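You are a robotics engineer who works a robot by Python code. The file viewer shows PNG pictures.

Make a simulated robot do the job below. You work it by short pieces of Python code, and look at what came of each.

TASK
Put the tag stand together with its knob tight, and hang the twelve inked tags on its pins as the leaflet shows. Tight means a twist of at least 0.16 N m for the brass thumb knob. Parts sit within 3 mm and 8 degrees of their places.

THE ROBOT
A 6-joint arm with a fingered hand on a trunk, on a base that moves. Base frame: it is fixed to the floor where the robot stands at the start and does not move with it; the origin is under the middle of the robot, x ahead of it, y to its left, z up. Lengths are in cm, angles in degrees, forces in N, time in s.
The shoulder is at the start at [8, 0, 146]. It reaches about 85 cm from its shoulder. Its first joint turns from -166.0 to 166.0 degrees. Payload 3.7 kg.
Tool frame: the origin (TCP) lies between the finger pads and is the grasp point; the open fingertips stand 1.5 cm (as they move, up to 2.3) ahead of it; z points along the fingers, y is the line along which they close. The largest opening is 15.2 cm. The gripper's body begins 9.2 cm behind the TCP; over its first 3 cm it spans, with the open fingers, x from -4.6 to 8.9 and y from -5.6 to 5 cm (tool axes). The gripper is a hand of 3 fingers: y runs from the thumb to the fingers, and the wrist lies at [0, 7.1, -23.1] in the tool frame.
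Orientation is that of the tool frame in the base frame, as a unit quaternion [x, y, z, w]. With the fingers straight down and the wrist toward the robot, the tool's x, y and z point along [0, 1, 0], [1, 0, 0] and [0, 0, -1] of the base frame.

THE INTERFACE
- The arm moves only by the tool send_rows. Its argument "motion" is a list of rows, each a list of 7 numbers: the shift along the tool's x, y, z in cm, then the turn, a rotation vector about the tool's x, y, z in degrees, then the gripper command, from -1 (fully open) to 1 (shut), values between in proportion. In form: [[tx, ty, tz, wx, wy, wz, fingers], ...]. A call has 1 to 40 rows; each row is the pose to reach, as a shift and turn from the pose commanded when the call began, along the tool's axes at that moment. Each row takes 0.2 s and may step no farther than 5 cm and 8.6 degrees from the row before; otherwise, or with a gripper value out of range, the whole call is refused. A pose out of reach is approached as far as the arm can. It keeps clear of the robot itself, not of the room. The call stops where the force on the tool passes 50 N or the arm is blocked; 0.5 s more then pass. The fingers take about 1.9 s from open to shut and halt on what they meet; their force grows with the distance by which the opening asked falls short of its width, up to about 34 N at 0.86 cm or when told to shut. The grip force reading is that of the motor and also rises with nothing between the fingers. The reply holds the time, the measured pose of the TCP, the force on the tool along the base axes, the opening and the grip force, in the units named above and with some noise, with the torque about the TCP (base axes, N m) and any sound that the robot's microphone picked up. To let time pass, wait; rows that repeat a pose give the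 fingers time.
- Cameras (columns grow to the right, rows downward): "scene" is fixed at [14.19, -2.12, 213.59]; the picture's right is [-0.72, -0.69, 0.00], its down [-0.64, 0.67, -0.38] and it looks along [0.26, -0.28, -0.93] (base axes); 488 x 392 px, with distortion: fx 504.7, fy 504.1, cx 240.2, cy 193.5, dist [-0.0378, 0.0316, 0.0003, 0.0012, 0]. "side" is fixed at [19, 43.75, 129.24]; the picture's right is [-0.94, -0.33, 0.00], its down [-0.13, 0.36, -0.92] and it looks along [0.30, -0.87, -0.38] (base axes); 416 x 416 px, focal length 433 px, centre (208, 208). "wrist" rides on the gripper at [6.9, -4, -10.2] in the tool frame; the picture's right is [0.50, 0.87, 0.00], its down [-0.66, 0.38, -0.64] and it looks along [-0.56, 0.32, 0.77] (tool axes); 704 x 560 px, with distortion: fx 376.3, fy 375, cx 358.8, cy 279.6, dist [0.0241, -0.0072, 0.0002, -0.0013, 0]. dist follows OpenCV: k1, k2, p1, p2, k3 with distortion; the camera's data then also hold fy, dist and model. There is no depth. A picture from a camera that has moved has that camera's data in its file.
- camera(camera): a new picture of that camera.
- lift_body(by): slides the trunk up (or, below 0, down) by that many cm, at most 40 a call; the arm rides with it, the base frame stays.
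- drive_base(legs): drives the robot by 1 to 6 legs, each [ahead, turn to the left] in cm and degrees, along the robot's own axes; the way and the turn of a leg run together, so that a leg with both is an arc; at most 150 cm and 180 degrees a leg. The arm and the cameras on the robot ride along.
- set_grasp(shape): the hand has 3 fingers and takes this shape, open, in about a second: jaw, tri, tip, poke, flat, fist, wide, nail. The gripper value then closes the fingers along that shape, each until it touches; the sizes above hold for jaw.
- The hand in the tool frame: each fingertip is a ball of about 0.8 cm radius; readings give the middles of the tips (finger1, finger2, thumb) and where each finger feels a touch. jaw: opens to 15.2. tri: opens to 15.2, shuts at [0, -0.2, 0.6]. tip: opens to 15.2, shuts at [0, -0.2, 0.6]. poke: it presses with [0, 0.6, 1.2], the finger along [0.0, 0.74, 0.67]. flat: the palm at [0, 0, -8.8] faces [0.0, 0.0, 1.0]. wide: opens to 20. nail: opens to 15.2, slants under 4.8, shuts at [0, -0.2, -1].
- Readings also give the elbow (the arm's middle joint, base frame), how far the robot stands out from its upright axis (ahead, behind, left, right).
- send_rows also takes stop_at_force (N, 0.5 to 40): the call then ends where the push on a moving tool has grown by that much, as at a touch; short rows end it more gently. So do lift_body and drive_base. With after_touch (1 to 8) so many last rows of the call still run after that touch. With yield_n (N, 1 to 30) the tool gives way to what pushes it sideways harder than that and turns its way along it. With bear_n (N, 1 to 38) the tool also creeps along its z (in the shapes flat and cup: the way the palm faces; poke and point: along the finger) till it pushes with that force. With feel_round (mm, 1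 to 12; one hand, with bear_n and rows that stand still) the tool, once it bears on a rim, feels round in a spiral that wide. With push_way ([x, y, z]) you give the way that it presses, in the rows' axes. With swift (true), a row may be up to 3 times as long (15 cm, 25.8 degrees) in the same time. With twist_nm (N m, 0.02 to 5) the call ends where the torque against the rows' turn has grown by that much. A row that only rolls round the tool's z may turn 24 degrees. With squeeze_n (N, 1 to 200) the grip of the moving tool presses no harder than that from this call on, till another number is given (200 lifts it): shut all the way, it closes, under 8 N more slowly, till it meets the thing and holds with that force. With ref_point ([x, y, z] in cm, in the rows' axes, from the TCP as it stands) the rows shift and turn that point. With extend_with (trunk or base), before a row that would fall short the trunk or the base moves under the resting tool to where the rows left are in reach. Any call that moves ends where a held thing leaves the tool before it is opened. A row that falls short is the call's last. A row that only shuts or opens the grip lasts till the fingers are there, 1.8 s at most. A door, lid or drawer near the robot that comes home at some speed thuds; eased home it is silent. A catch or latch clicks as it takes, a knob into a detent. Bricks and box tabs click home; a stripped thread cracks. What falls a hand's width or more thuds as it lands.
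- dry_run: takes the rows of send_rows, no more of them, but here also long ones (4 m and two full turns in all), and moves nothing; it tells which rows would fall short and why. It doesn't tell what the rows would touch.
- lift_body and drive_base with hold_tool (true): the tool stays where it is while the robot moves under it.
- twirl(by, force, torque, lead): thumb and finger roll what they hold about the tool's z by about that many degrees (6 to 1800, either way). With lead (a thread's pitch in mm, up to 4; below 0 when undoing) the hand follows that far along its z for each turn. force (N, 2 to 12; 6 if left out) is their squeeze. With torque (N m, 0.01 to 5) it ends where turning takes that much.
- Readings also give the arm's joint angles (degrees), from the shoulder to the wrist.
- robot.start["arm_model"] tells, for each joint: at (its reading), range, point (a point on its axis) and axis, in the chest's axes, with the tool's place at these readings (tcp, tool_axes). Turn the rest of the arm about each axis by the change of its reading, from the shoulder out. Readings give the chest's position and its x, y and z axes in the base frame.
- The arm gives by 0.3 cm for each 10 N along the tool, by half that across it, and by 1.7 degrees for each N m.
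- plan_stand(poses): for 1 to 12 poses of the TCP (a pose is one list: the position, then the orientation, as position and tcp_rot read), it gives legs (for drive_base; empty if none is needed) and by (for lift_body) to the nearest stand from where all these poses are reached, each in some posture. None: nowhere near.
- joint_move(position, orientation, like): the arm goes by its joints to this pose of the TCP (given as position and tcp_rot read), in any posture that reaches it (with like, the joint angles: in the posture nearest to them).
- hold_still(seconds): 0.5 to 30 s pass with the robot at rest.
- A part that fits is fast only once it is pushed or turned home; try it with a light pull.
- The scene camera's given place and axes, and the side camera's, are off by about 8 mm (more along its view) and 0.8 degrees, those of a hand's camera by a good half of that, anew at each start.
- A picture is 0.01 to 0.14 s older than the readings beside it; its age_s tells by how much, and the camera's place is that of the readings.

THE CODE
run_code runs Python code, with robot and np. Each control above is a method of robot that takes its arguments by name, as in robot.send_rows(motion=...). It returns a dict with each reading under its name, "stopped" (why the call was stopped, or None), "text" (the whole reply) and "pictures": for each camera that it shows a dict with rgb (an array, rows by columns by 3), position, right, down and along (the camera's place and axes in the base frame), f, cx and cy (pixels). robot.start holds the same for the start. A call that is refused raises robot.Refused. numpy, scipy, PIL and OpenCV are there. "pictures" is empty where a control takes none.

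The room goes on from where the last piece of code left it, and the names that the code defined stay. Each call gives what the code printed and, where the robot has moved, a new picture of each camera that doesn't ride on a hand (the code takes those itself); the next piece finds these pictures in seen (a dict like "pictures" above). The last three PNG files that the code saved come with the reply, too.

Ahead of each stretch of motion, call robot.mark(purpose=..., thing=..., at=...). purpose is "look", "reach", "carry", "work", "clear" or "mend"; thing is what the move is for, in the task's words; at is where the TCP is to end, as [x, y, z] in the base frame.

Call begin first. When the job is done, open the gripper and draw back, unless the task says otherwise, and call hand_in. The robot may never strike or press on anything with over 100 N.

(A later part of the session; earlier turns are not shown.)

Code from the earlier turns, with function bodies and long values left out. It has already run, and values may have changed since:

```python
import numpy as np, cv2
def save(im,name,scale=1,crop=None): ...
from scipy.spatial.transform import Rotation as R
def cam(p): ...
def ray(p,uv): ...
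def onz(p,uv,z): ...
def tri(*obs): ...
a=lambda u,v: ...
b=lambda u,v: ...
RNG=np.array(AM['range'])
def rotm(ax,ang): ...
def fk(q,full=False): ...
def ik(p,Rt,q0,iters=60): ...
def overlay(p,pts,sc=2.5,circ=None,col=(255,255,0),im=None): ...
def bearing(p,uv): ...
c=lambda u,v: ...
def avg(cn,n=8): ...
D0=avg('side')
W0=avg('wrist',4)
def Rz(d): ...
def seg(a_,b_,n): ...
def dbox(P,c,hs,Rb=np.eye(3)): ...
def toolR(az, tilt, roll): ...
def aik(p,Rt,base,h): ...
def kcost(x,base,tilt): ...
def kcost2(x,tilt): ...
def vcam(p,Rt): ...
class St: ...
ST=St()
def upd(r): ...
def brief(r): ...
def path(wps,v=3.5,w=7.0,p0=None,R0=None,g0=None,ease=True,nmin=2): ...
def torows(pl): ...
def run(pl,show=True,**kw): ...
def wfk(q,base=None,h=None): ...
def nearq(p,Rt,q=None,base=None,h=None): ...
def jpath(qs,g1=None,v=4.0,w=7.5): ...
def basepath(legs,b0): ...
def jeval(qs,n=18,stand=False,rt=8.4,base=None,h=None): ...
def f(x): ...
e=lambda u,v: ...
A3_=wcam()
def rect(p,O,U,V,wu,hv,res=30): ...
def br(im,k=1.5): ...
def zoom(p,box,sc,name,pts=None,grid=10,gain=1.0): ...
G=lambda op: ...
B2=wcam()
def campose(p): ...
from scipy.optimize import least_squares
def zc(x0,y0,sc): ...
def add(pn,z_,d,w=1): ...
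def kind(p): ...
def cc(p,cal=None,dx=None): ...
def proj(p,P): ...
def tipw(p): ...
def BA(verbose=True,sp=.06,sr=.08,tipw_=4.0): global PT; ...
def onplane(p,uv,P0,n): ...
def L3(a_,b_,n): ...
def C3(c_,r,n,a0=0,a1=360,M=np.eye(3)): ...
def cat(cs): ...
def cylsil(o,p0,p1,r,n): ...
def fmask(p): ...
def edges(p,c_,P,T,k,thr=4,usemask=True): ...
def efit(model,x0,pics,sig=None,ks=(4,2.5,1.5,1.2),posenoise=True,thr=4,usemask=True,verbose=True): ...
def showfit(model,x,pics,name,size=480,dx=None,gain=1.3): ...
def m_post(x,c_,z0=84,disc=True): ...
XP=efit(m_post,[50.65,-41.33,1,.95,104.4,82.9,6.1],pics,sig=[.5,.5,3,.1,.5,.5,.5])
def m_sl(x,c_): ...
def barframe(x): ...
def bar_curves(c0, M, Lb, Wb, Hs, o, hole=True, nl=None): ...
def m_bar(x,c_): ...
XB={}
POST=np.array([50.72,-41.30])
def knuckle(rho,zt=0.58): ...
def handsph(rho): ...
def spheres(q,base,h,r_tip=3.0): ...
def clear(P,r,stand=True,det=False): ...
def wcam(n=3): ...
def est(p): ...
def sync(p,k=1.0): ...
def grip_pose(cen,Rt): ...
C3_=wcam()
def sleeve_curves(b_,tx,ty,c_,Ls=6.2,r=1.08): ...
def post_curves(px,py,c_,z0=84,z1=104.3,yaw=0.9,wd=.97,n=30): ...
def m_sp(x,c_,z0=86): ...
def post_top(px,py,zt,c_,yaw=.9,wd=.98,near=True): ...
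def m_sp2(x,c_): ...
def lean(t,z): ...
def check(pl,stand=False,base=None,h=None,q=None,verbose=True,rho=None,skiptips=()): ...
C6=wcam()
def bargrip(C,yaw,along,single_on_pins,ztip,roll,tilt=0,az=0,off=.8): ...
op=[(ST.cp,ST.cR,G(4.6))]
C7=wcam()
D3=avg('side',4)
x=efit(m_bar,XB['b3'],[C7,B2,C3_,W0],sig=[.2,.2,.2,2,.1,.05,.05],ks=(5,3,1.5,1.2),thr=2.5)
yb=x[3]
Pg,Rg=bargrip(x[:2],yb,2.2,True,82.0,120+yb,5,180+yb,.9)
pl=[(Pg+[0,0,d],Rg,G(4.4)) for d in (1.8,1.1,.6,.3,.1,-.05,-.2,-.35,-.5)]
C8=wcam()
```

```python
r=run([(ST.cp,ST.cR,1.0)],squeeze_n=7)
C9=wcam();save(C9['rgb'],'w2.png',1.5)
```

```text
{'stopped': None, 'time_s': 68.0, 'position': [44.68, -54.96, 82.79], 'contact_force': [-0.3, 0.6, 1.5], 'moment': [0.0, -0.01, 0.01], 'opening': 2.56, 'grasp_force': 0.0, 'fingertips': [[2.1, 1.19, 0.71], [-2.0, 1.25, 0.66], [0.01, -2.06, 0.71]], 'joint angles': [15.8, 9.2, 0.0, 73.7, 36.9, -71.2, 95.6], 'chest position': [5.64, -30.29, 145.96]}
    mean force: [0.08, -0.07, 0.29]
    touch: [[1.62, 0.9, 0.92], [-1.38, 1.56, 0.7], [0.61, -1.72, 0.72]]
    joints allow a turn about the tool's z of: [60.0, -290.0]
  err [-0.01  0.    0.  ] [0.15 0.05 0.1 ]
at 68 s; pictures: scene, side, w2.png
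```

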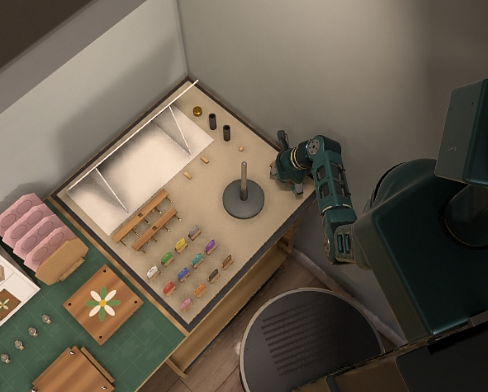

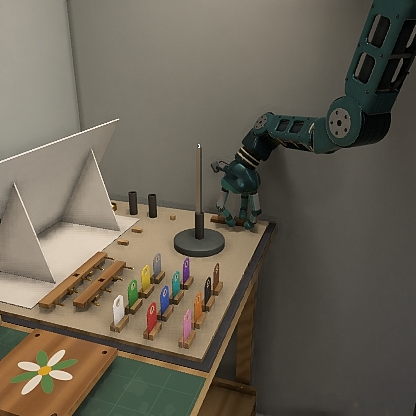

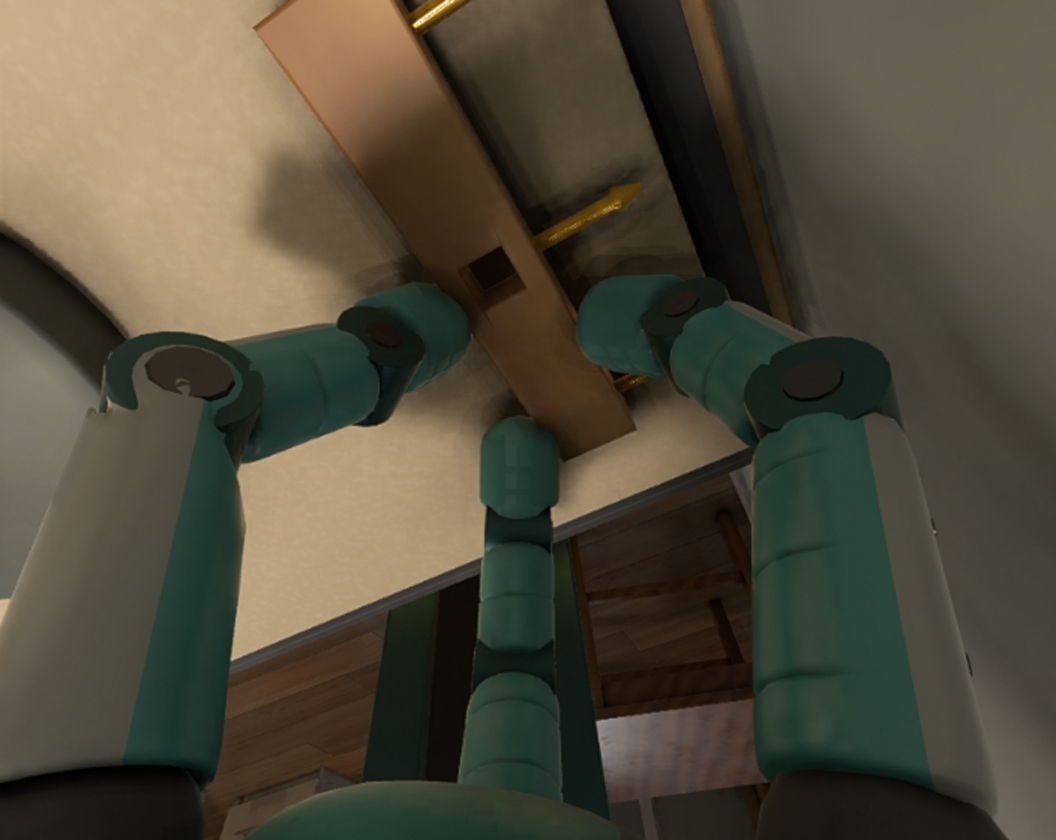

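```python
robot.mark(purpose='carry',thing='short bar (3 pins)',at=[60.1,-47.1,82.8])
p0=ST.cp.copy()
r=run([(p0+d,ST.cR,1.0) for d in np.array([[0,0,0],[0,0,.2],[0,.05,.6],[0,.2,1.2],[.1,.5,1.9],[.2,.8,2.5]])])
C10=wcam();save(C10['rgb'],'w2.png',1.5);zoom(avg('side',3),(190,170,280,240),10,'w1.png',gain=1.4);
```

```text
{'stopped': None, 'time_s': 69.6, 'position': [44.94, -54.39, 85.23], 'contact_force': [-0.3, -0.9, 0.0], 'moment': [-0.01, 0.0, 0.01], 'opening': 2.13, 'grasp_force': 7.3, 'fingertips': [[1.87, 1.11, 0.68], [-1.14, 0.74, 0.49], [0.01, -1.34, 0.39]], 'joint angles': [14.6, 7.7, 0.0, 80.9, 35.6, -75.3, 100.2], 'chest position': [5.67, -30.3, 145.96]}
    touch: [[1.52, 1.4, 1.5], [-0.71, 0.96, 1.32], -]
    joints allow a turn about the tool's z of: [50.0, -290.0]
  err [ 0.05 -0.23 -0.06] [0.15 0.05 0.1 ]
at 73 s; pictures: scene, side, w2.png, w1.png
```

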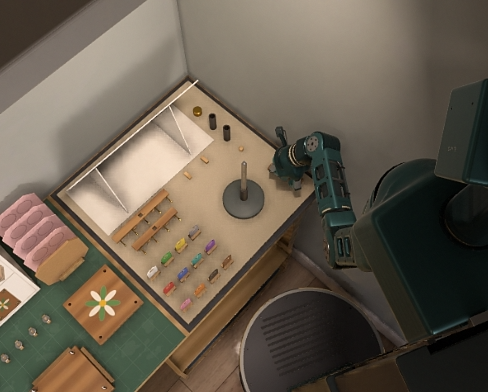

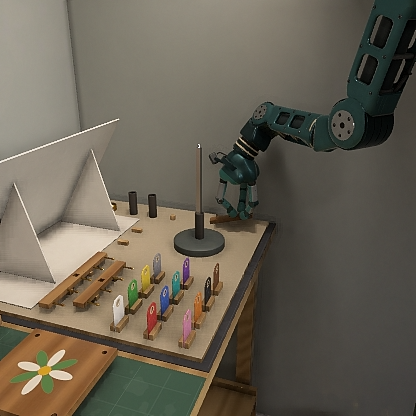

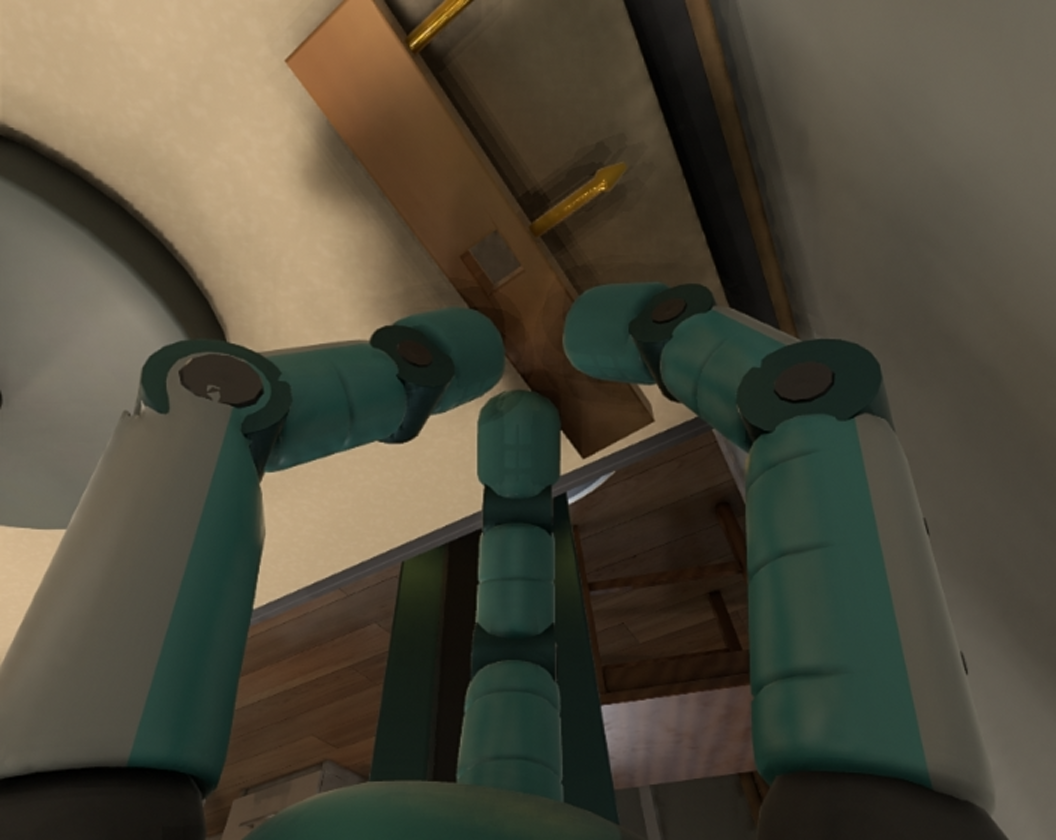

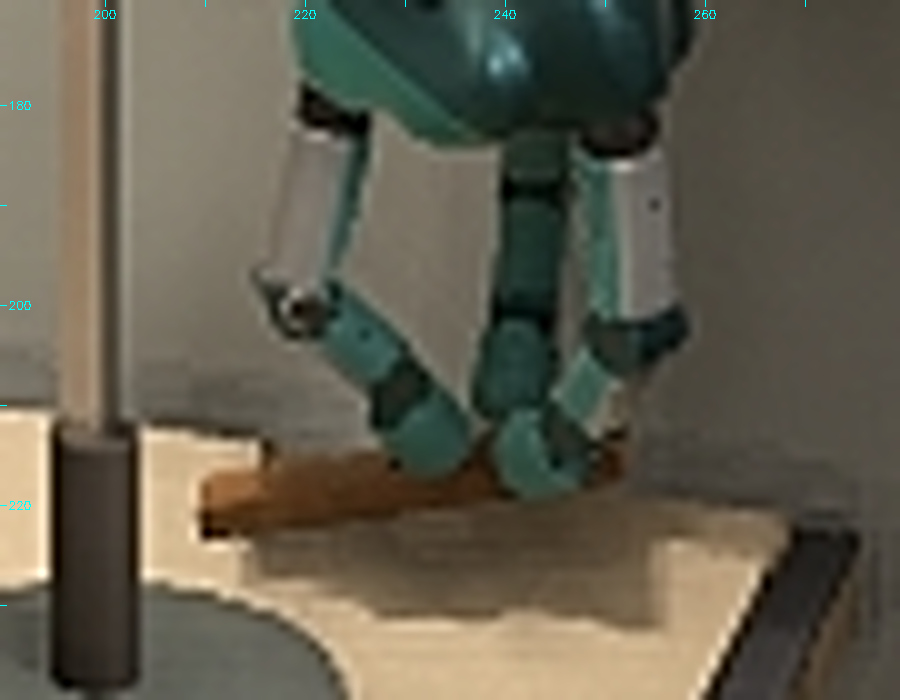

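```python
def m_bar6(x,c_,Lb=11.2,nl=30):
    M=Rz(x[3])@R.from_rotvec(np.radians([x[4],x[5],0])).as_matrix()
    return cat(bar_curves(np.array(x[:3]),M,Lb,2.2,1.07,c_['position'],nl=nl))
sync(C10,.7)
robot.mark(purpose='mend',thing='short bar (3 pins)',at=[45.6,-53.4,83.7])
p0=ST.cp.copy()
r=run([(p0+d,ST.cR,1.0) for d in np.array([[.2,.3,-.4],[.4,.6,-.8],[.6,.85,-1.1],[.75,1.0,-1.3],[.85,1.1,-1.5]])],stop_at_force=1.5)
C11=wcam();save(C11['rgb'],'w2.png',1.5);D4=avg('side',3);zoom(D4,(190,170,280,240),10,'w1.png',gain=1.4);
```

```text
{'stopped': None, 'time_s': 74.8, 'position': [45.7, -53.22, 83.81], 'contact_force': [-0.6, -0.1, 0.9], 'moment': [0.01, -0.02, 0.04], 'opening': 2.08, 'grasp_force': 4.7, 'fingertips': [[1.87, 1.11, 0.68], [-1.11, 0.67, 0.56], [-0.05, -1.22, 0.28]], 'joint angles': [12.2, 8.1, 0.0, 77.3, 35.8, -71.2, 100.2], 'chest position': [5.64, -30.3, 145.96]}
    touch: [[1.48, 1.39, 1.43], [-0.76, 0.95, 1.36], [0.27, -1.35, 1.3]]
    joints allow a turn about the tool's z of: [50.0, -290.0]
  err [-0.04 -0.03  0.01] [0.09 0.04 0.09]
at 75 s; pictures: scene, side, w2.png, w1.png
```

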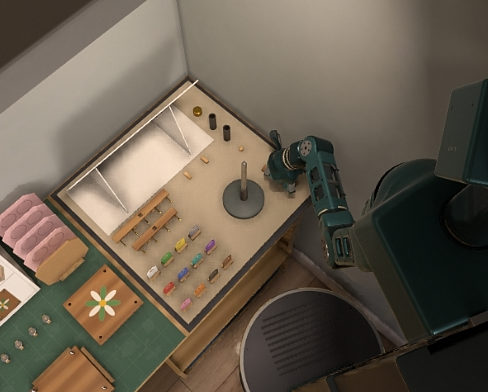

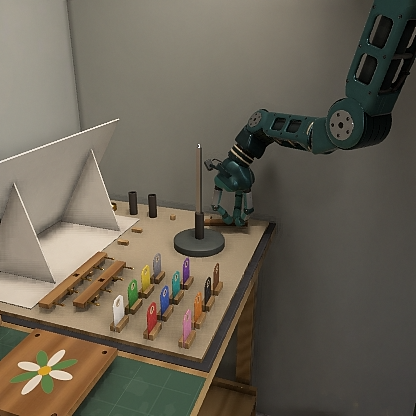

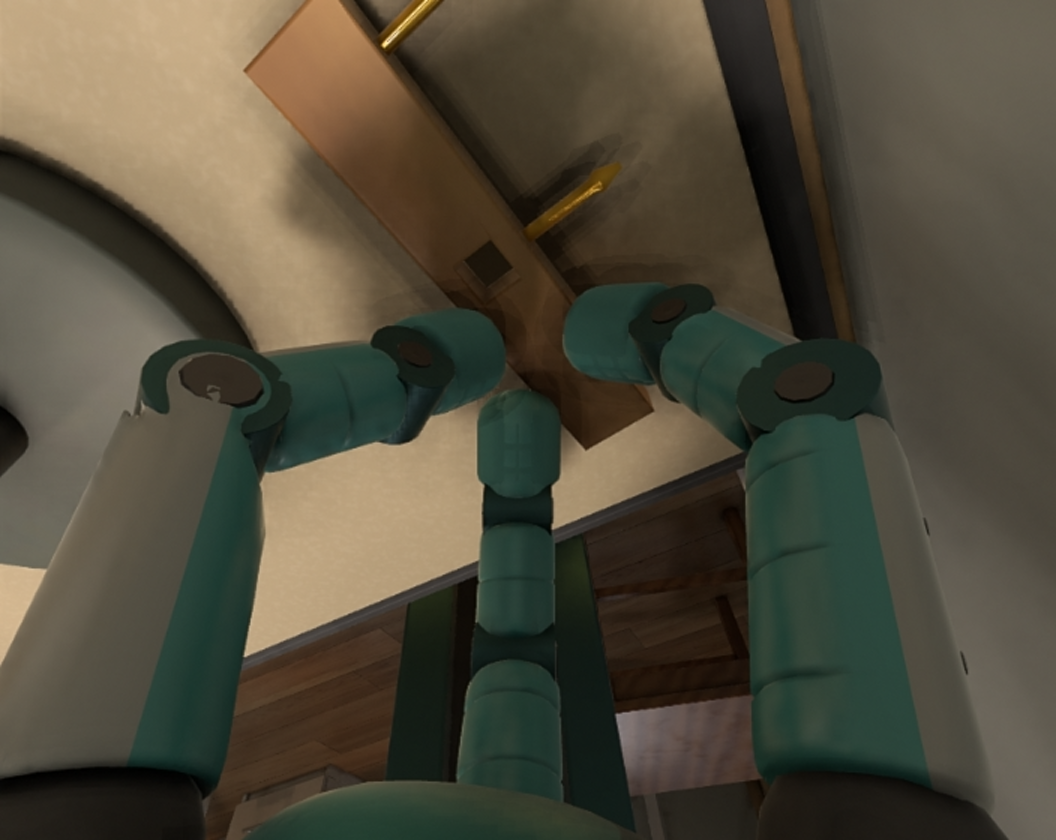

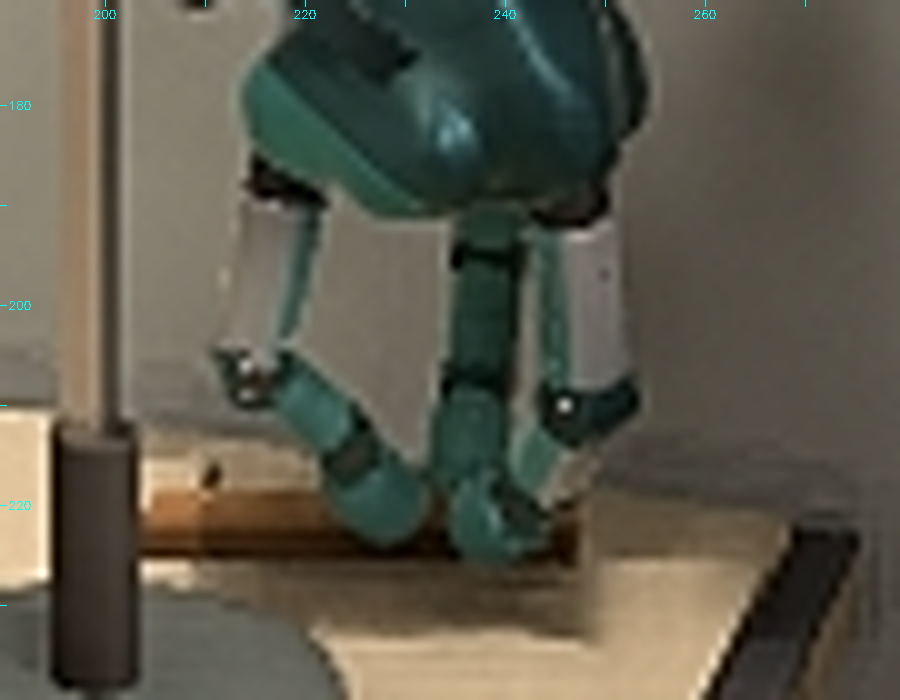

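```python
def pnp(p,obj,img):
    c_=cc(p);K,d,M,o=cam(c_)
    ok,rv,tv,err=cv2.solvePnPGeneric(np.array(obj,float),np.array(img,float),K,d,flags=cv2.SOLVEPNP_IPPE)
    return [(M.T@t.ravel()+o,M.T@cv2.Rodrigues(r_)[0],e_) for r_,t,e_ in zip(rv,tv,err.ravel())]
for t,M,er in pnp(C11,[[1.1,-5.6,0],[1.1,5.6,0],[-1.1,5.6,0],[0,0,0]],[e(246,69),e(586,448),e(654,410),e(485,270)]): print(t.round(2),R.from_matrix(M).as_euler('ZYX',degrees=True).round(1),er)
x=efit(m_bar6,[47.9,-54,82.3,98,2,5],[C11,D4],sig=[.5,.5,.5,5,5,8],ks=(12,8,5,3,1.5),thr=2.5);showfit(m_bar6,x,[C11,D4],'w1.png',700,dx=efit.dx)
```

```text
Traceback (most recent call last):
  File "code46", line 6, in <module>
    for t,M,er in pnp(C11,[[1.1,-5.6,0],[1.1,5.6,0],[-1.1,5.6,0],[0,0,0]],[e(246,69),e(586,448),e(654,410),e(485,270)]): print(t.round(2),R.from_matrix(M).as_euler('ZYX',degrees=True).round(1),er)
                  ~~~^^^^^^^^^^^^^^^^^^^^^^^^^^^^^^^^^^^^^^^^^^^^^^^^^^^^^^^^^^^^^^^^^^^^^^^^^^^^^^^^^^^^^^^^^^^^^^^^^^
  File "code46", line 5, in pnp
    return [(M.T@t.ravel()+o,M.T@cv2.Rodrigues(r_)[0],e_) for r_,t,e_ in zip(rv,tv,err.ravel())]
                                                                                   ^^^^^^^^^
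AttributeError: 'NoneType' object has no attribute 'ravel'
at 75 s; pictures: none, as the robot has not moved
```

```python
def M6(x): return Rz(x[3])@R.from_rotvec(np.radians([x[4],x[5],0])).as_matrix()
def ptfit(x0,obs,sig=(1,1,1,10,10,10)):
    f=lambda x:np.r_[np.concatenate([(proj(cc(p),x[:3]+M6(x)@np.array(o))[0]-uv) for p,o,uv in obs]),(x-x0)/sig]
    r=least_squares(f,np.array(x0,float));print(r.x.round(2),np.abs(r.fun[:-6]).max().round(1));return r.x
x=ptfit([47.9,-54,82.3,98,2,5],[(C11,o,uv) for o,uv in zip([[1.1,-5.6,0],[1.1,5.6,0],[-1.1,5.6,0],[0,0,0],[-1.1,-5.6,0]],[e(246,69),e(586,448),e(654,410),e(485,270),e(325,-15)])])
x=efit(m_bar6,x,[C11,D4],sig=[.5,.5,.5,5,5,8],ks=(5,3,1.5),thr=2.5);showfit(m_bar6,x,[C11,D4],'w1.png',700,dx=efit.dx)
```

```text
[ 47.91 -53.51  82.07 100.04   5.46   1.89] 1.8
x [47.956, -53.534, 82.284, 99.696, 3.72, 2.425] 
 sd [0.053, 0.06, 0.053, 0.113, 0.191, 0.527] [(68, 86, 0.27), (77, 86, 0.22)]
at 75 s; pictures: w1.png
```

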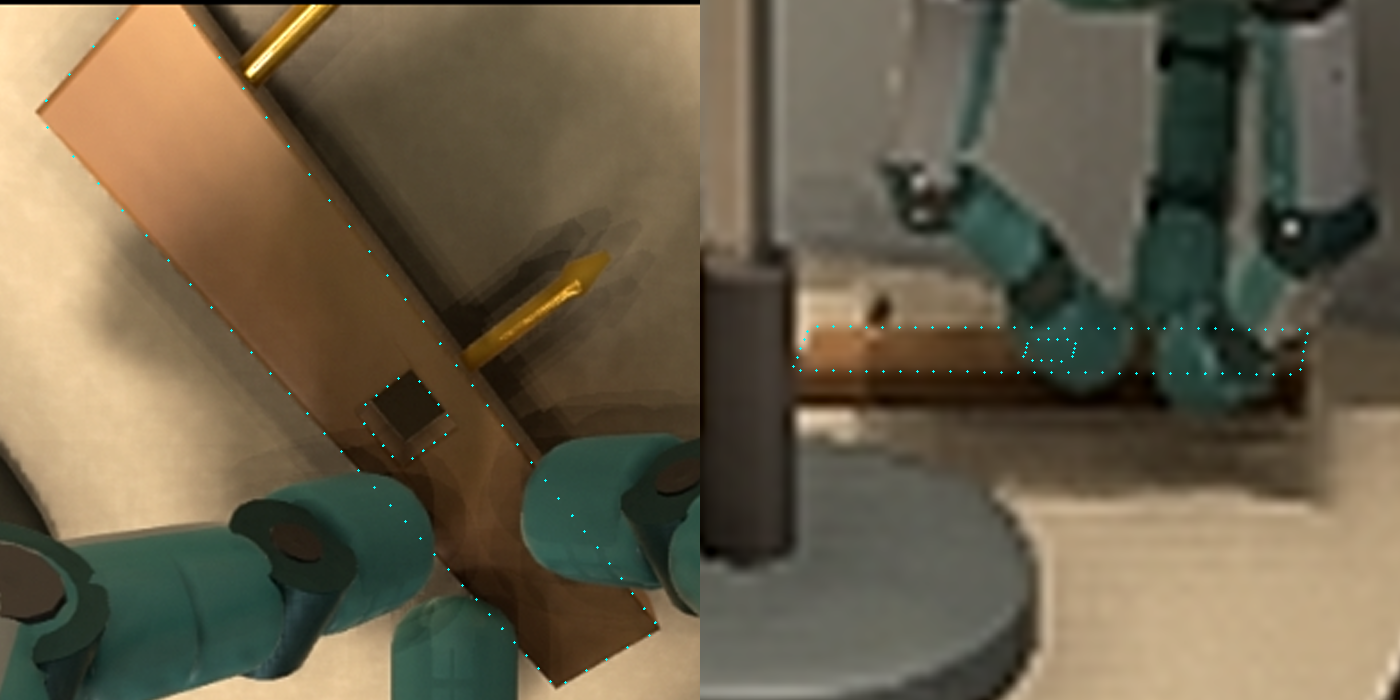

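```python
sync(C11,.7)
rel=ST.cp[:2]-x[:2];Rs=ST.cR.copy();az0=x[3]-90
def sl(C,az,z=83.6):
    d=Rz(az-az0);return np.r_[np.array(C)+d[:2,:2]@rel,z],d@Rs
pl=path([sl((52.5,-52.6),13),sl((57,-50.6),21),sl((60,-48.7),22),sl((62.2,-47.6),20)],v=1.3,w=3)
check(pl,rho=1.6)
# distance of the pins and bar to the peg
m=9
for p,Rt,g in pl:
    d=Rt@Rs.T;C=p[:2]-d[:2,:2]@rel;a_=np.radians(az0)+np.arctan2(d[1,0],d[0,0]);u=np.array([np.cos(a_),np.sin(a_)]);n=np.array([u[1],-u[0]])
    m=min(m,min(np.linalg.norm(C+u*k+n*j-[62.37,-52.6]) for k in(-4.4,0,4.4) for j in(1.1,2,3,3.7)))
print('peg',m-.65)
```

```text
14 rows; qmin [ -4.   9.   0.  38.  36. -71.  94.] qmax [ 12.  32.   0.  76.  39. -56. 100.] end [ -4.  32.   0.  38.  39. -56.  95.] 
   {'wall': (3.3, 15, 0), 'post': (4.0, 13, 13), 'table': (1.1, 48, 2), 's2': (5.0, 26, 13), 'disc': (1.0, 38, 11), 'sl': (3.7, 35, 11)}
peg -0.28181085314410304
at 75 s; pictures: none, as the robot has not moved
```

```python
def slchk(pl):
    m=9;md=9
    for p,Rt,g in pl:
        d=Rt@Rs.T;C=p[:2]-d[:2,:2]@rel;a_=np.radians(az0)+np.arctan2(d[1,0],d[0,0]);u=np.array([np.cos(a_),np.sin(a_)]);n=np.array([u[1],-u[0]])
        m=min(m,min(np.linalg.norm(C+u*k+n*j-[62.37,-52.6]) for k in(-4.4,0,4.4) for j in(1.1,2,3,3.7)))
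        md=min(md,min(np.linalg.norm(C+u*k-n*1.1-POST)-6 for k in np.linspace(-5.6,5.6,12)),min(np.linalg.norm((p+Rt@t)[:2]-POST)-7.1 for t in np.array(ST.r['fingertips'])))
    print('peg',round(m-.85,2),'disc',round(md,2))
pl=path([sl((52.3,-52.1),17),sl((56.4,-49.6),28),sl((59.5,-47.5),27),sl((62.3,-47.0),20)],v=1.3,w=3)
slchk(pl);check(pl,rho=1.6)
```

```text
peg 0.73 disc 1.05
15 rows; qmin [ -5.   9.   0.  39.  36. -71.  89.] qmax [ 12.  32.   0.  76.  39. -56. 100.] end [ -5.  32.   0.  39.  39. -56.  96.] 
   {'wall': (3.3, 15, 0), 'post': (3.2, 31, 10), 'table': (1.1, 48, 2), 's2': (4.9, 26, 14), 'disc': (0.4, 39, 11), 'sl': (3.0, 35, 11)}
at 75 s; pictures: none, as the robot has not moved
```

```python
robot.mark(purpose='carry',thing='short bar (3 pins)',at=list(pl[-1][0]))
r=run(pl,stop_at_force=4)
C12=wcam();save(C12['rgb'],'w2.png',1.5);D5=avg('side',3);zoom(D5,(120,160,240,260),8,'w1.png',gain=1.4);
```

```text
{'stopped': 'stopped in row 7: the held thing left the tool; the commanded pose is now the measured one', 'time_s': 78.1, 'position': [51.72, -51.32, 83.79], 'contact_force': [-0.6, -1.0, -0.1], 'moment': [0.02, 0.0, 0.0], 'opening': 2.1, 'grasp_force': 7.0, 'fingertips': [[1.8, 1.04, 0.68], [-1.11, 0.67, 0.56], [-0.05, -1.22, 0.28]], 'joint angles': [5.8, 17.8, 0.0, 63.2, 37.7, -71.0, 93.3], 'chest position': [5.62, -30.51, 146.0]}
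    touch: [[1.4, 1.42, 1.49], [-0.75, 0.93, 1.4], -]
    joints allow a turn about the tool's z of: [60.0, -70.0]
    stopped in row 7: the held thing left the tool; the commanded pose is now the measured one
  err [-8.33 -4.28  0.19] [0.39 0.08 1.25]
at 82 s; pictures: scene, side, w2.png, w1.png
```

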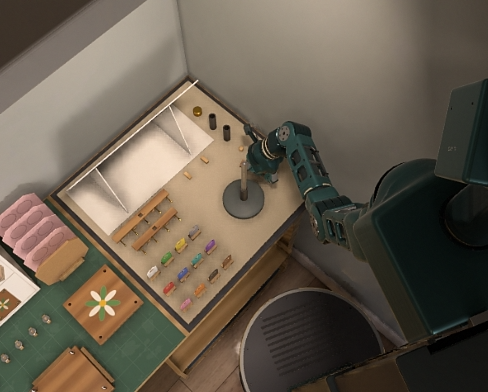

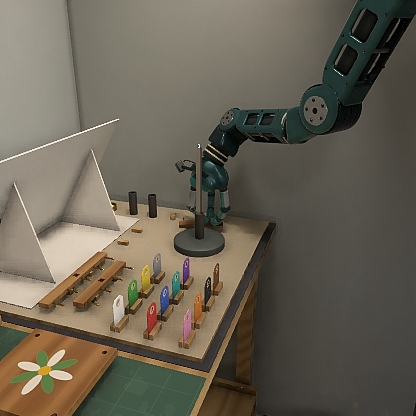

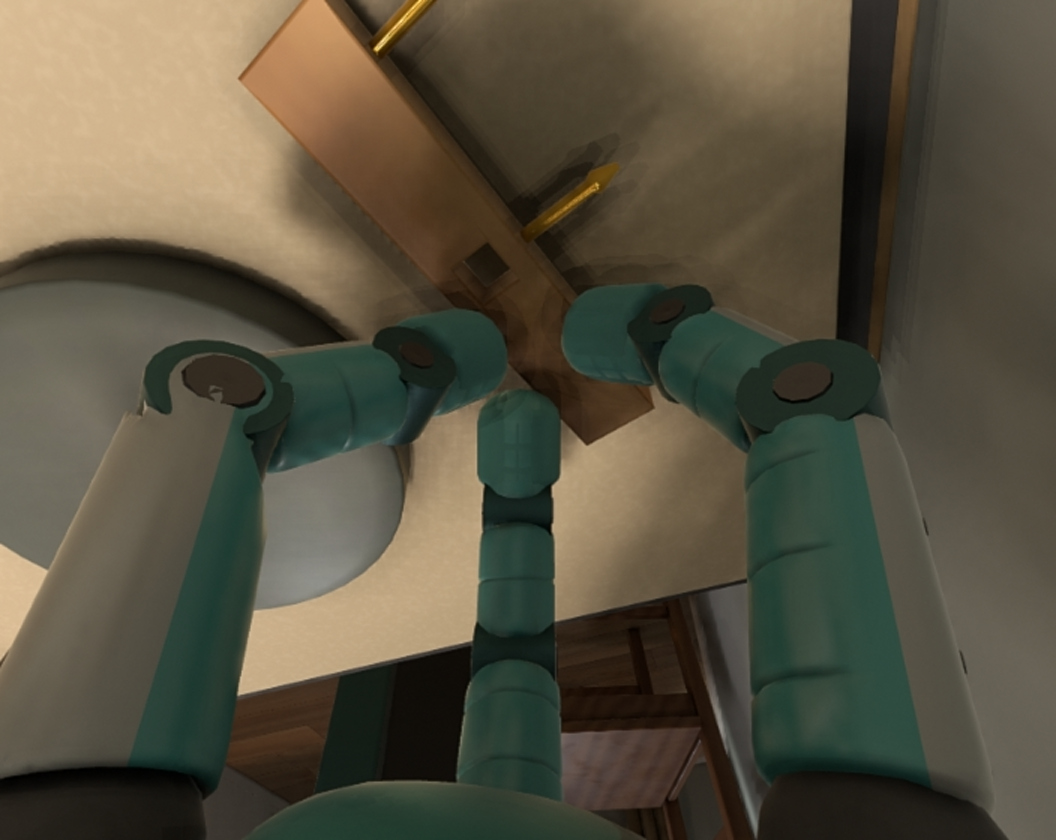

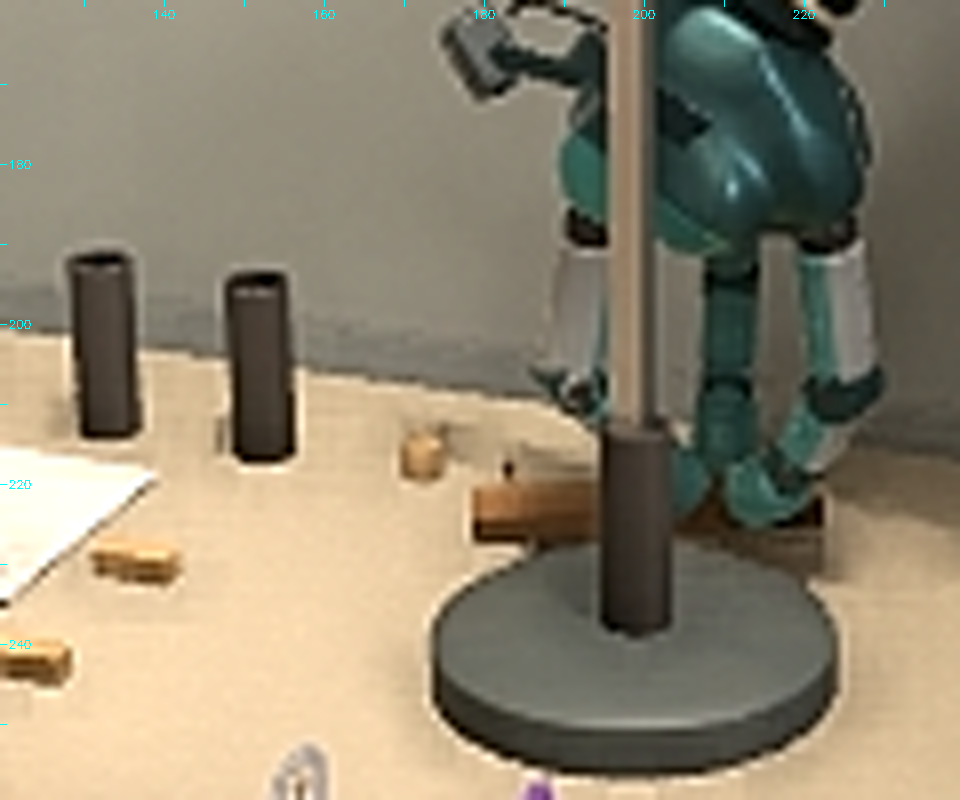

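```python
x2=efit(m_bar6,[53.9,-51,82.3,112,3.7,2.4],[C12,D5],sig=[.5,.5,.5,5,5,8],ks=(10,6,3,1.5),thr=2.5)
sync(C12,.7)
rel=ST.cp[:2]-x2[:2];Rs=ST.cR.copy();az0=x2[3]-90;print(rel,az0)
pl=path([sl((56.6,-49.5),28),sl((59.5,-47.5),27),sl((62.3,-47.0),20)],v=1.3,w=3)
slchk(pl);check(pl,rho=1.6)
r=run(pl,stop_at_force=4)
C12=wcam();save(C12['rgb'],'w2.png',1.5);D5=avg('side',3);zoom(D5,(120,160,240,260),8,'w1.png',gain=1.4);
```

```text
x [53.926, -51.149, 82.416, 112.274, 2.515, 3.818] 
 sd [0.054, 0.06, 0.053, 0.11, 0.188, 0.488] [(59, 86, 0.15), (57, 86, 0.28)]
[-2.20915761 -0.14128933] 22.27407056819041
peg 0.75 disc 1.08
10 rows; qmin [ -5.  18.   0.  39.  38. -71.  90.] qmax [  5.  32.   0.  62.  39. -55.  97.] end [ -5.  32.   0.  39.  39. -55.  97.] 
   {'wall': (3.9, 15, 0), 'post': (3.2, 31, 5), 'table': (1.1, 48, 2), 's2': (5.0, 26, 9), 'disc': (0.4, 39, 6), 'sl': (3.0, 35, 6)}
{'stopped': None, 'time_s': 88.0, 'position': [60.04, -46.9, 83.63], 'contact_force': [0.6, 0.3, 0.4], 'moment': [-0.01, 0.02, -0.01], 'opening': 2.06, 'grasp_force': 7.1, 'fingertips': [[1.8, 1.04, 0.68], [-1.11, 0.67, 0.56], [-0.05, -1.22, 0.28]], 'joint angles': [-4.8, 32.2, 0.0, 38.3, 39.3, -55.3, 96.8], 'chest position': [5.67, -30.51, 146.0]}
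    touch: [[1.54, 1.42, 1.54], [-0.68, 0.85, 1.45], -]
    joints allow a turn about the tool's z of: [50.0, -10.0]
  err [-0.05  0.15  0.03] [0.23 0.07 0.3 ]
at 92 s; pictures: scene, side, w2.png, w1.png
```

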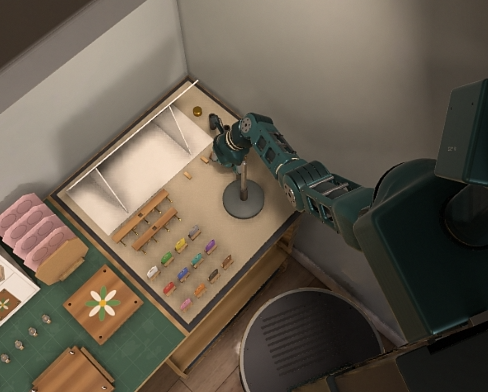

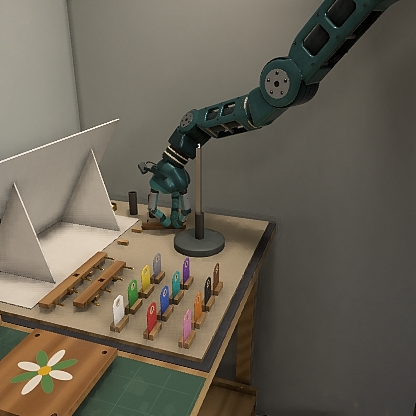

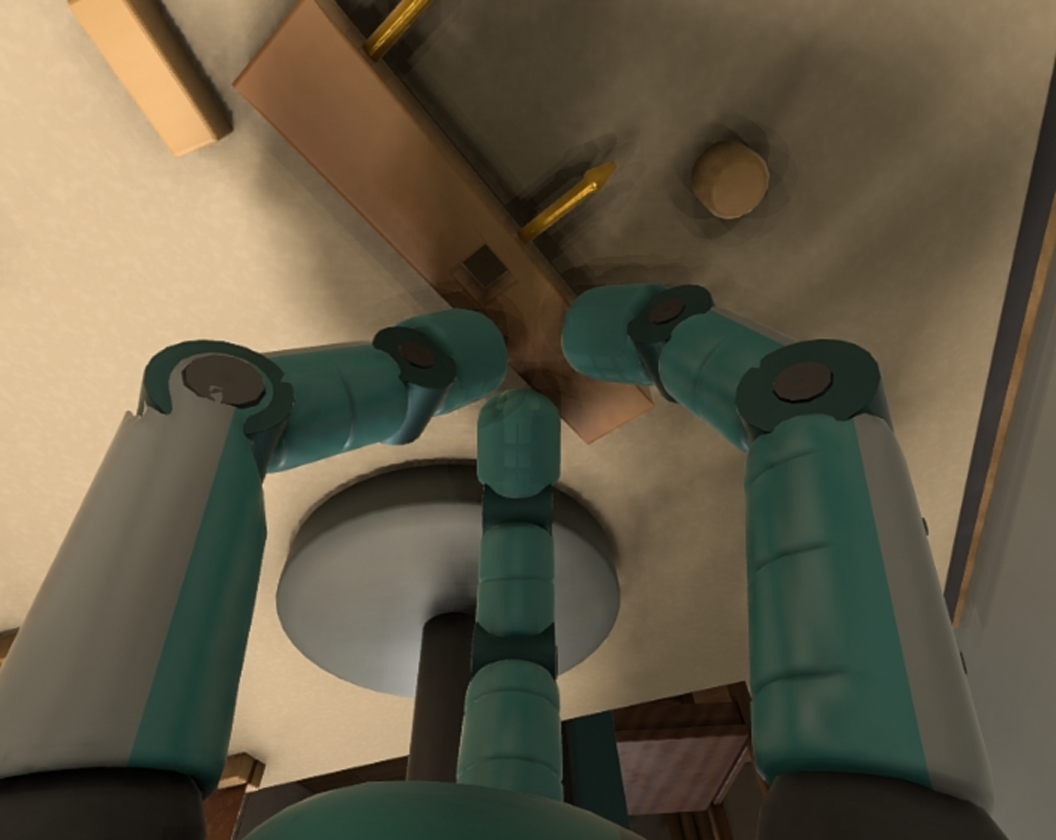

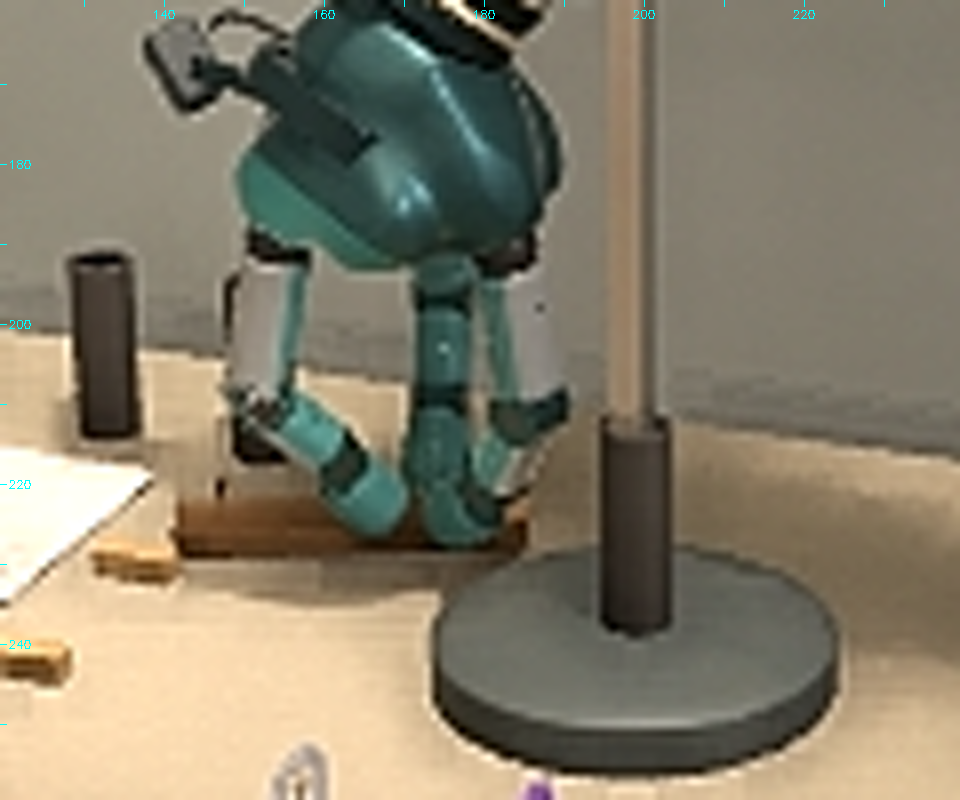

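```python
EXTRA={'s2':([68.2,-52.6,84.2],[1.1,1.1,3.1]),'strutR':([76,-40.6,86],[3.8,.2,5]),'strutL':([76,-15.8,86],[3.8,.2,5]),'strutLu':([79,-15.8,95],[4,.2,5]),'strutRu':([79,-40.6,95],[4,.2,5])}
x5=XB['b5'];P5,R5=bargrip(x5[:2],x5[3],-6.9,True,82.7,240+x5[3],off=.8);print(P5)
pl=path([(ST.cp+[0,0,3.5],ST.cR),((61,-42,96),toolR(0,0,228)),((62.5,-31,101),toolR(0,0,238)),((63,-25.5,100),R5,G(4.6))],g0=G(4),v=3.5)
check(pl)
h2=135.5
pl2=path([((66.5,-24.8,88),R5),(P5+[0,0,2.6],R5)],p0=pl[-1][0]-[0,0,146-h2],R0=R5,g0=G(4.6),v=2.5)
q=check(pl2,h=h2,q=nearq(pl[-1][0],R5));check([(P5,R5,G(4.6))],h=h2,q=q)
PP5,_=bargrip(POST,.9,-6.9,True,106.8,240.9)
for h in (146,147.8): print([q.round(0) for q in aik(PP5,toolR(0,0,240.9),ST.base,h)])
```

```text
[ 68.79493658 -24.5122524   83.3       ]
12 rows; qmin [-29.  27.   0.  45.  33. -89. 100.] qmax [ -5.  31.   0.  80.  37. -58. 126.] end [-29.  31.   0.  76.  33. -84. 126.] 
   {'easel': (2.5, 19, 11), 'post': (2.8, 35, 3), 'table': (2.1, 48, 0), 's2': (5.1, 27, 0)}
5 rows; qmin [-29.  33.   0.  42.  33. -83. 114.] qmax [-29.  45.   0.  73.  36. -67. 125.] end [-29.  45.   0.  42.  36. -67. 114.] 
   {'easel': (0.1, 20, 4), 'table': (3.4, 48, 4), 'strutL': (2.3, 44, 4), 'strutLu': (3.6, 44, 4)}
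1 rows; qmin [-29.  48.   0.  30.  39. -60. 108.] qmax [-29.  48.   0.  30.  39. -60. 108.] end [-29.  48.   0.  30.  39. -60. 108.] 
   {'easel': (1.3, 20, 0), 'table': (0.8, 48, 0), 'strutL': (2.3, 44, 0), 'strutLu': (4.1, 44, 0)}
[]
[]
at 92 s; pictures: none, as the robot has not moved
```

```python
RNG0=RNG.copy();RNG[5]=[-180,180];RNG[6]=[-180,180]
def j(p,Rt,base,h): 
    s_=[q for q in aik(p,Rt,base,h) if q[5]<0 and q[1]>-30];return s_[0].round(0).tolist() if s_ else None
PP4,_=bargrip(POST,.9,-4.4,True,106.4,240.9);PP5,_=bargrip(POST,.9,-6.9,True,106.4,240.9)
hd=np.radians(ST.base[2])
for back in (0,3,6,9):
    b_=(ST.base[0]-back*np.cos(hd),ST.base[1]-back*np.sin(hd),ST.base[2])
    print(back,j(PP5,toolR(0,0,240.9),b_,147.8),j(PP4,toolR(0,0,240.9),b_,147.8),'pick',[j(P5,R5,b_,h) is not None for h in(135,130,125,120)])
for hdg in (-50,-70,-90,0,25):
    b_=(ST.base[0],ST.base[1],hdg);print('hdg',hdg,j(PP5,toolR(0,0,240.9),b_,147.8),j(PP4,toolR(0,0,240.9),b_,147.8))
for az,t in((0,5),(90,5),(-90,5),(180,5)): print(az,t,j(PP5,toolR(az,t,240.9),ST.base,147.8))
for al in (6.9,4.4):
    P_,R_=bargrip(POST,.9,al,True,106.4,120.9);print('roll120',j(P_,R_,ST.base,147.8))
    P_,R_=bargrip(POST,.9,al,True,106.4,240.9);print('roll240 left',j(P_,R_,ST.base,147.8))
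RNG[:]=RNG0
```

```text
0 [4.0, 24.0, 0.0, 100.0, 46.0, -116.0, 113.0] [1.0, 22.0, 0.0, 103.0, 45.0, -115.0, 116.0] pick [True, True, True, True]
3 [4.0, 29.0, 0.0, 92.0, 45.0, -114.0, 111.0] [1.0, 27.0, 0.0, 96.0, 44.0, -113.0, 114.0] pick [False, True, True, True]
6 [4.0, 34.0, 0.0, 83.0, 43.0, -111.0, 108.0] [1.0, 32.0, 0.0, 87.0, 43.0, -110.0, 111.0] pick [False, False, False, True]
9 [3.0, 39.0, 0.0, 73.0, 42.0, -107.0, 105.0] [1.0, 37.0, 0.0, 77.0, 42.0, -107.0, 108.0] pick [False, False, False, False]
hdg -50 [-25.0, 25.0, 0.0, 99.0, 44.0, -113.0, 116.0] [-28.0, 24.0, 0.0, 101.0, 44.0, -112.0, 119.0]
hdg -70 [-48.0, 28.0, 0.0, 94.0, 43.0, -110.0, 116.0] [-51.0, 26.0, 0.0, 97.0, 42.0, -109.0, 119.0]
hdg -90 [-70.0, 31.0, 0.0, 87.0, 42.0, -107.0, 115.0] [-73.0, 30.0, 0.0, 90.0, 41.0, -106.0, 118.0]
hdg 0 [35.0, 26.0, 0.0, 97.0, 46.0, -118.0, 109.0] [32.0, 24.0, 0.0, 101.0, 46.0, -117.0, 112.0]
hdg 25 [63.0, 30.0, 0.0, 90.0, 46.0, -118.0, 105.0] [60.0, 28.0, 0.0, 94.0, 46.0, -117.0, 108.0]
0 5 [6.0, 21.0, 0.0, 104.0, 48.0, -114.0, 111.0]
90 5 [7.0, 25.0, 0.0, 97.0, 51.0, -116.0, 114.0]
-90 5 [2.0, 23.0, 0.0, 103.0, 40.0, -116.0, 112.0]
180 5 [3.0, 27.0, 0.0, 96.0, 44.0, -118.0, 115.0]
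roll120 [-35.0, 16.0, 0.0, 113.0, -39.0, -108.0, -131.0]
roll240 left [-15.0, 17.0, 0.0, 113.0, 40.0, -109.0, 129.0]
roll120 [-31.0, 16.0, 0.0, 114.0, -37.0, -106.0, -134.0]
roll240 left [-11.0, 18.0, 0.0, 111.0, 42.0, -111.0, 126.0]
at 92 s; pictures: none, as the robot has not moved
```

```python
P5,R5=bargrip(x5[:2],x5[3],-6.9,True,82.65,240+x5[3],7,x5[3],off=.8)
print(j(*bargrip(POST,.9,-6.9,True,106.1,240.9,7,.9),ST.base,147.8))
pl=path([(ST.cp+[0,0,3.5],ST.cR),((61.5,-42,96),toolR(0,3,228)),((63,-31,100.5),toolR(0,6,238)),((64,-25.5,99),R5,G(4.6))],g0=G(4),v=3.5)
check(pl)
h2=136.5
pl2=path([((67.3,-24.7,87.6),R5),(P5+[-.2,0,2.4],R5)],p0=pl[-1][0]-[0,0,146-h2],R0=R5,g0=G(4.6),v=2.2)
q=check(pl2,h=h2,q=nearq(pl[-1][0],R5));check([(P5,R5,G(4.6))],h=h2,q=q)
robot.mark(purpose='clear',thing='short bar (3 pins)',at=list(ST.cp+[0,0,3.5]))
run([(ST.cp-[0,0,.25],ST.cR,1.0),(ST.cp-[0,0,.25],ST.cR,G(4))],show=False)
robot.mark(purpose='reach',thing='long bar (5 pins)',at=list(P5))
run(pl);E1=wcam();save(E1['rgb'],'w1.png',1.5)
```

```text
[6.0, 20.0, 0.0, 105.0, 48.0, -112.0, 109.0]
12 rows; qmin [-29.  26.   0.  45.  34. -85. 100.] qmax [ -5.  30.   0.  84.  37. -58. 122.] end [-29.  27.   0.  79.  34. -78. 121.] 
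   {'easel': (2.7, 19, 11), 'post': (3.0, 35, 3), 'table': (2.1, 48, 0), 's2': (5.1, 27, 0)}
5 rows; qmin [-30.  29.   0.  54.  34. -77. 112.] qmax [-29.  37.   0.  77.  36. -64. 121.] end [-30.  37.   0.  54.  36. -64. 112.] 
   {'easel': (1.4, 20, 3), 'table': (2.8, 39, 4), 'strutL': (2.5, 44, 4), 'strutLu': (4.2, 44, 4)}
1 rows; qmin [-30.  39.   0.  45.  39. -59. 108.] qmax [-30.  39.   0.  45.  39. -59. 108.] end [-30.  39.   0.  45.  39. -59. 108.] 
   {'easel': (2.4, 20, 0), 'post': (5.9, 11, 0), 'table': (0.4, 39, 0), 'strutL': (2.4, 44, 0), 'strutLu': (4.4, 44, 0)}
{'stopped': None, 'time_s': 96.5, 'position': [63.73, -25.36, 99.07], 'contact_force': [-0.7, -0.1, 0.0], 'moment': [0.02, 0.03, 0.04], 'opening': 4.51, 'grasp_force': 0.1, 'fingertips': [[2.69, 1.55, 0.59], [-2.65, 1.6, 0.7], [-0.03, -3.1, 0.6]], 'joint angles': [-28.7, 27.1, 0.0, 79.9, 33.6, -78.2, 121.6], 'chest position': [5.66, -30.53, 146.0]}
    joints allow a turn about the tool's z of: [40.0, -300.0]
  err [-0.27  0.14  0.07] [ 0.2  -0.07 -0.12]
at 97 s; pictures: scene, side, w1.png
```

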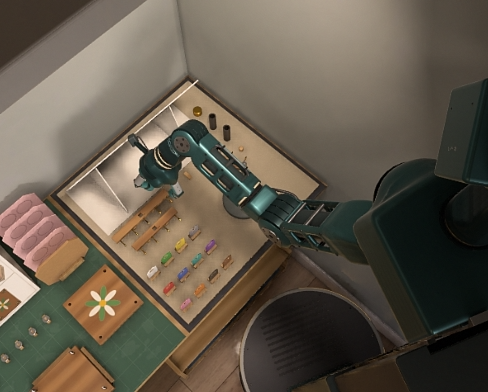

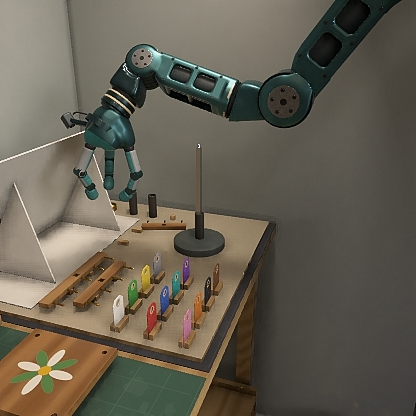

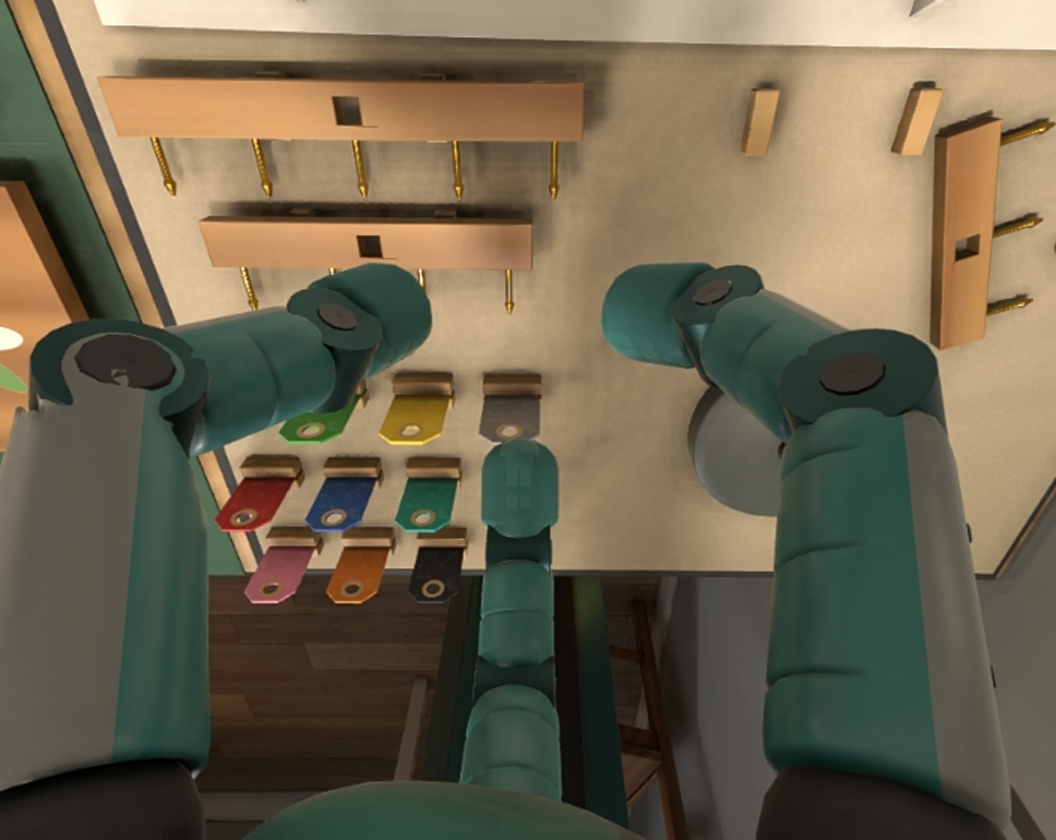

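```python
XB['b5'][4]=20.0
for k in('b5','b4'):
    XB[k]=efit(m_bar,XB[k],[E1,A3_,C3_,D0],sig=[.2,.2,.2,1,.2,.05,.05],ks=(3,2,1.5,1.2))
XB['b3']=efit(m_bar,[62.3,-47,82.05,111,11.2,2.2,1.07],[E1,seen['side'],seen['scene']],sig=[.5,.5,.05,5,.02,.02,.02],ks=(8,5,2,1.2))
def pin_curves(c0,M,ys,o,pz=-.5,al=0,r=.14,l0=.3,l1=1.9,n=5):
    d=M@np.array([-np.cos(np.radians(al)),0,np.sin(np.radians(al))]);cs=[]
    for y in ys:
        b_=c0+M@np.array([-1.1,y,pz]);cs+=cylsil(o,b_+d*l0,b_+d*l1,r,n)
    return cs
def m_b5p(x,c_):
    c0,M=np.array(x[:3]),Rz(x[3])
    return cat(bar_curves(c0,M,20,2.2,1.07,c_['position'],nl=20)+pin_curves(c0,M,np.arange(-2,3)*x[4],c_['position'],x[5],x[6],x[7]))
x=efit(m_b5p,list(XB['b5'][:4])+[4.4,-.5,5,.14],[E1,C3_,A3_,D0],sig=[.2,.2,.2,1,.1,.3,10,.05],ks=(2,1.5,1.2));showfit(m_b5p,x,[E1],'w1.png',1400,dx=efit.dx)
```

```text
x [67.909, -17.551, 82.978, 0.792, 19.99, 2.176, 1.065] 
 sd [0.044, 0.047, 0.068, 0.063, 0.046, 0.008, 0.012] [(84, 86, 0.24), (86, 86, 0.13), (41, 86, 0.2), (86, 86, 0.17)]
x [62.217, -17.633, 82.963, 0.84, 15.601, 2.193, 1.049] 
 sd [0.043, 0.048, 0.068, 0.064, 0.035, 0.008, 0.013] [(80, 86, 0.12), (82, 86, 0.12), (84, 86, 0.13), (85, 86, 0.1)]
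x [62.399, -46.967, 82.018, 110.901, 11.191, 2.22, 1.062] 
 sd [0.055, 0.065, 0.042, 0.121, 0.017, 0.009, 0.014] [(86, 86, 0.14), (84, 86, 0.17), (53, 86, 0.41)]
x [67.914, -17.546, 82.942, 0.778, 4.405, -0.485, -0.798, 0.164] 
 sd [0.043, 0.043, 0.048, 0.07, 0.005, 0.028, 1.065, 0.004] [(114, 116, 0.14), (70, 116, 0.14), (116, 116, 0.15), (112, 116, 0.15)]
at 97 s; pictures: w1.png
```

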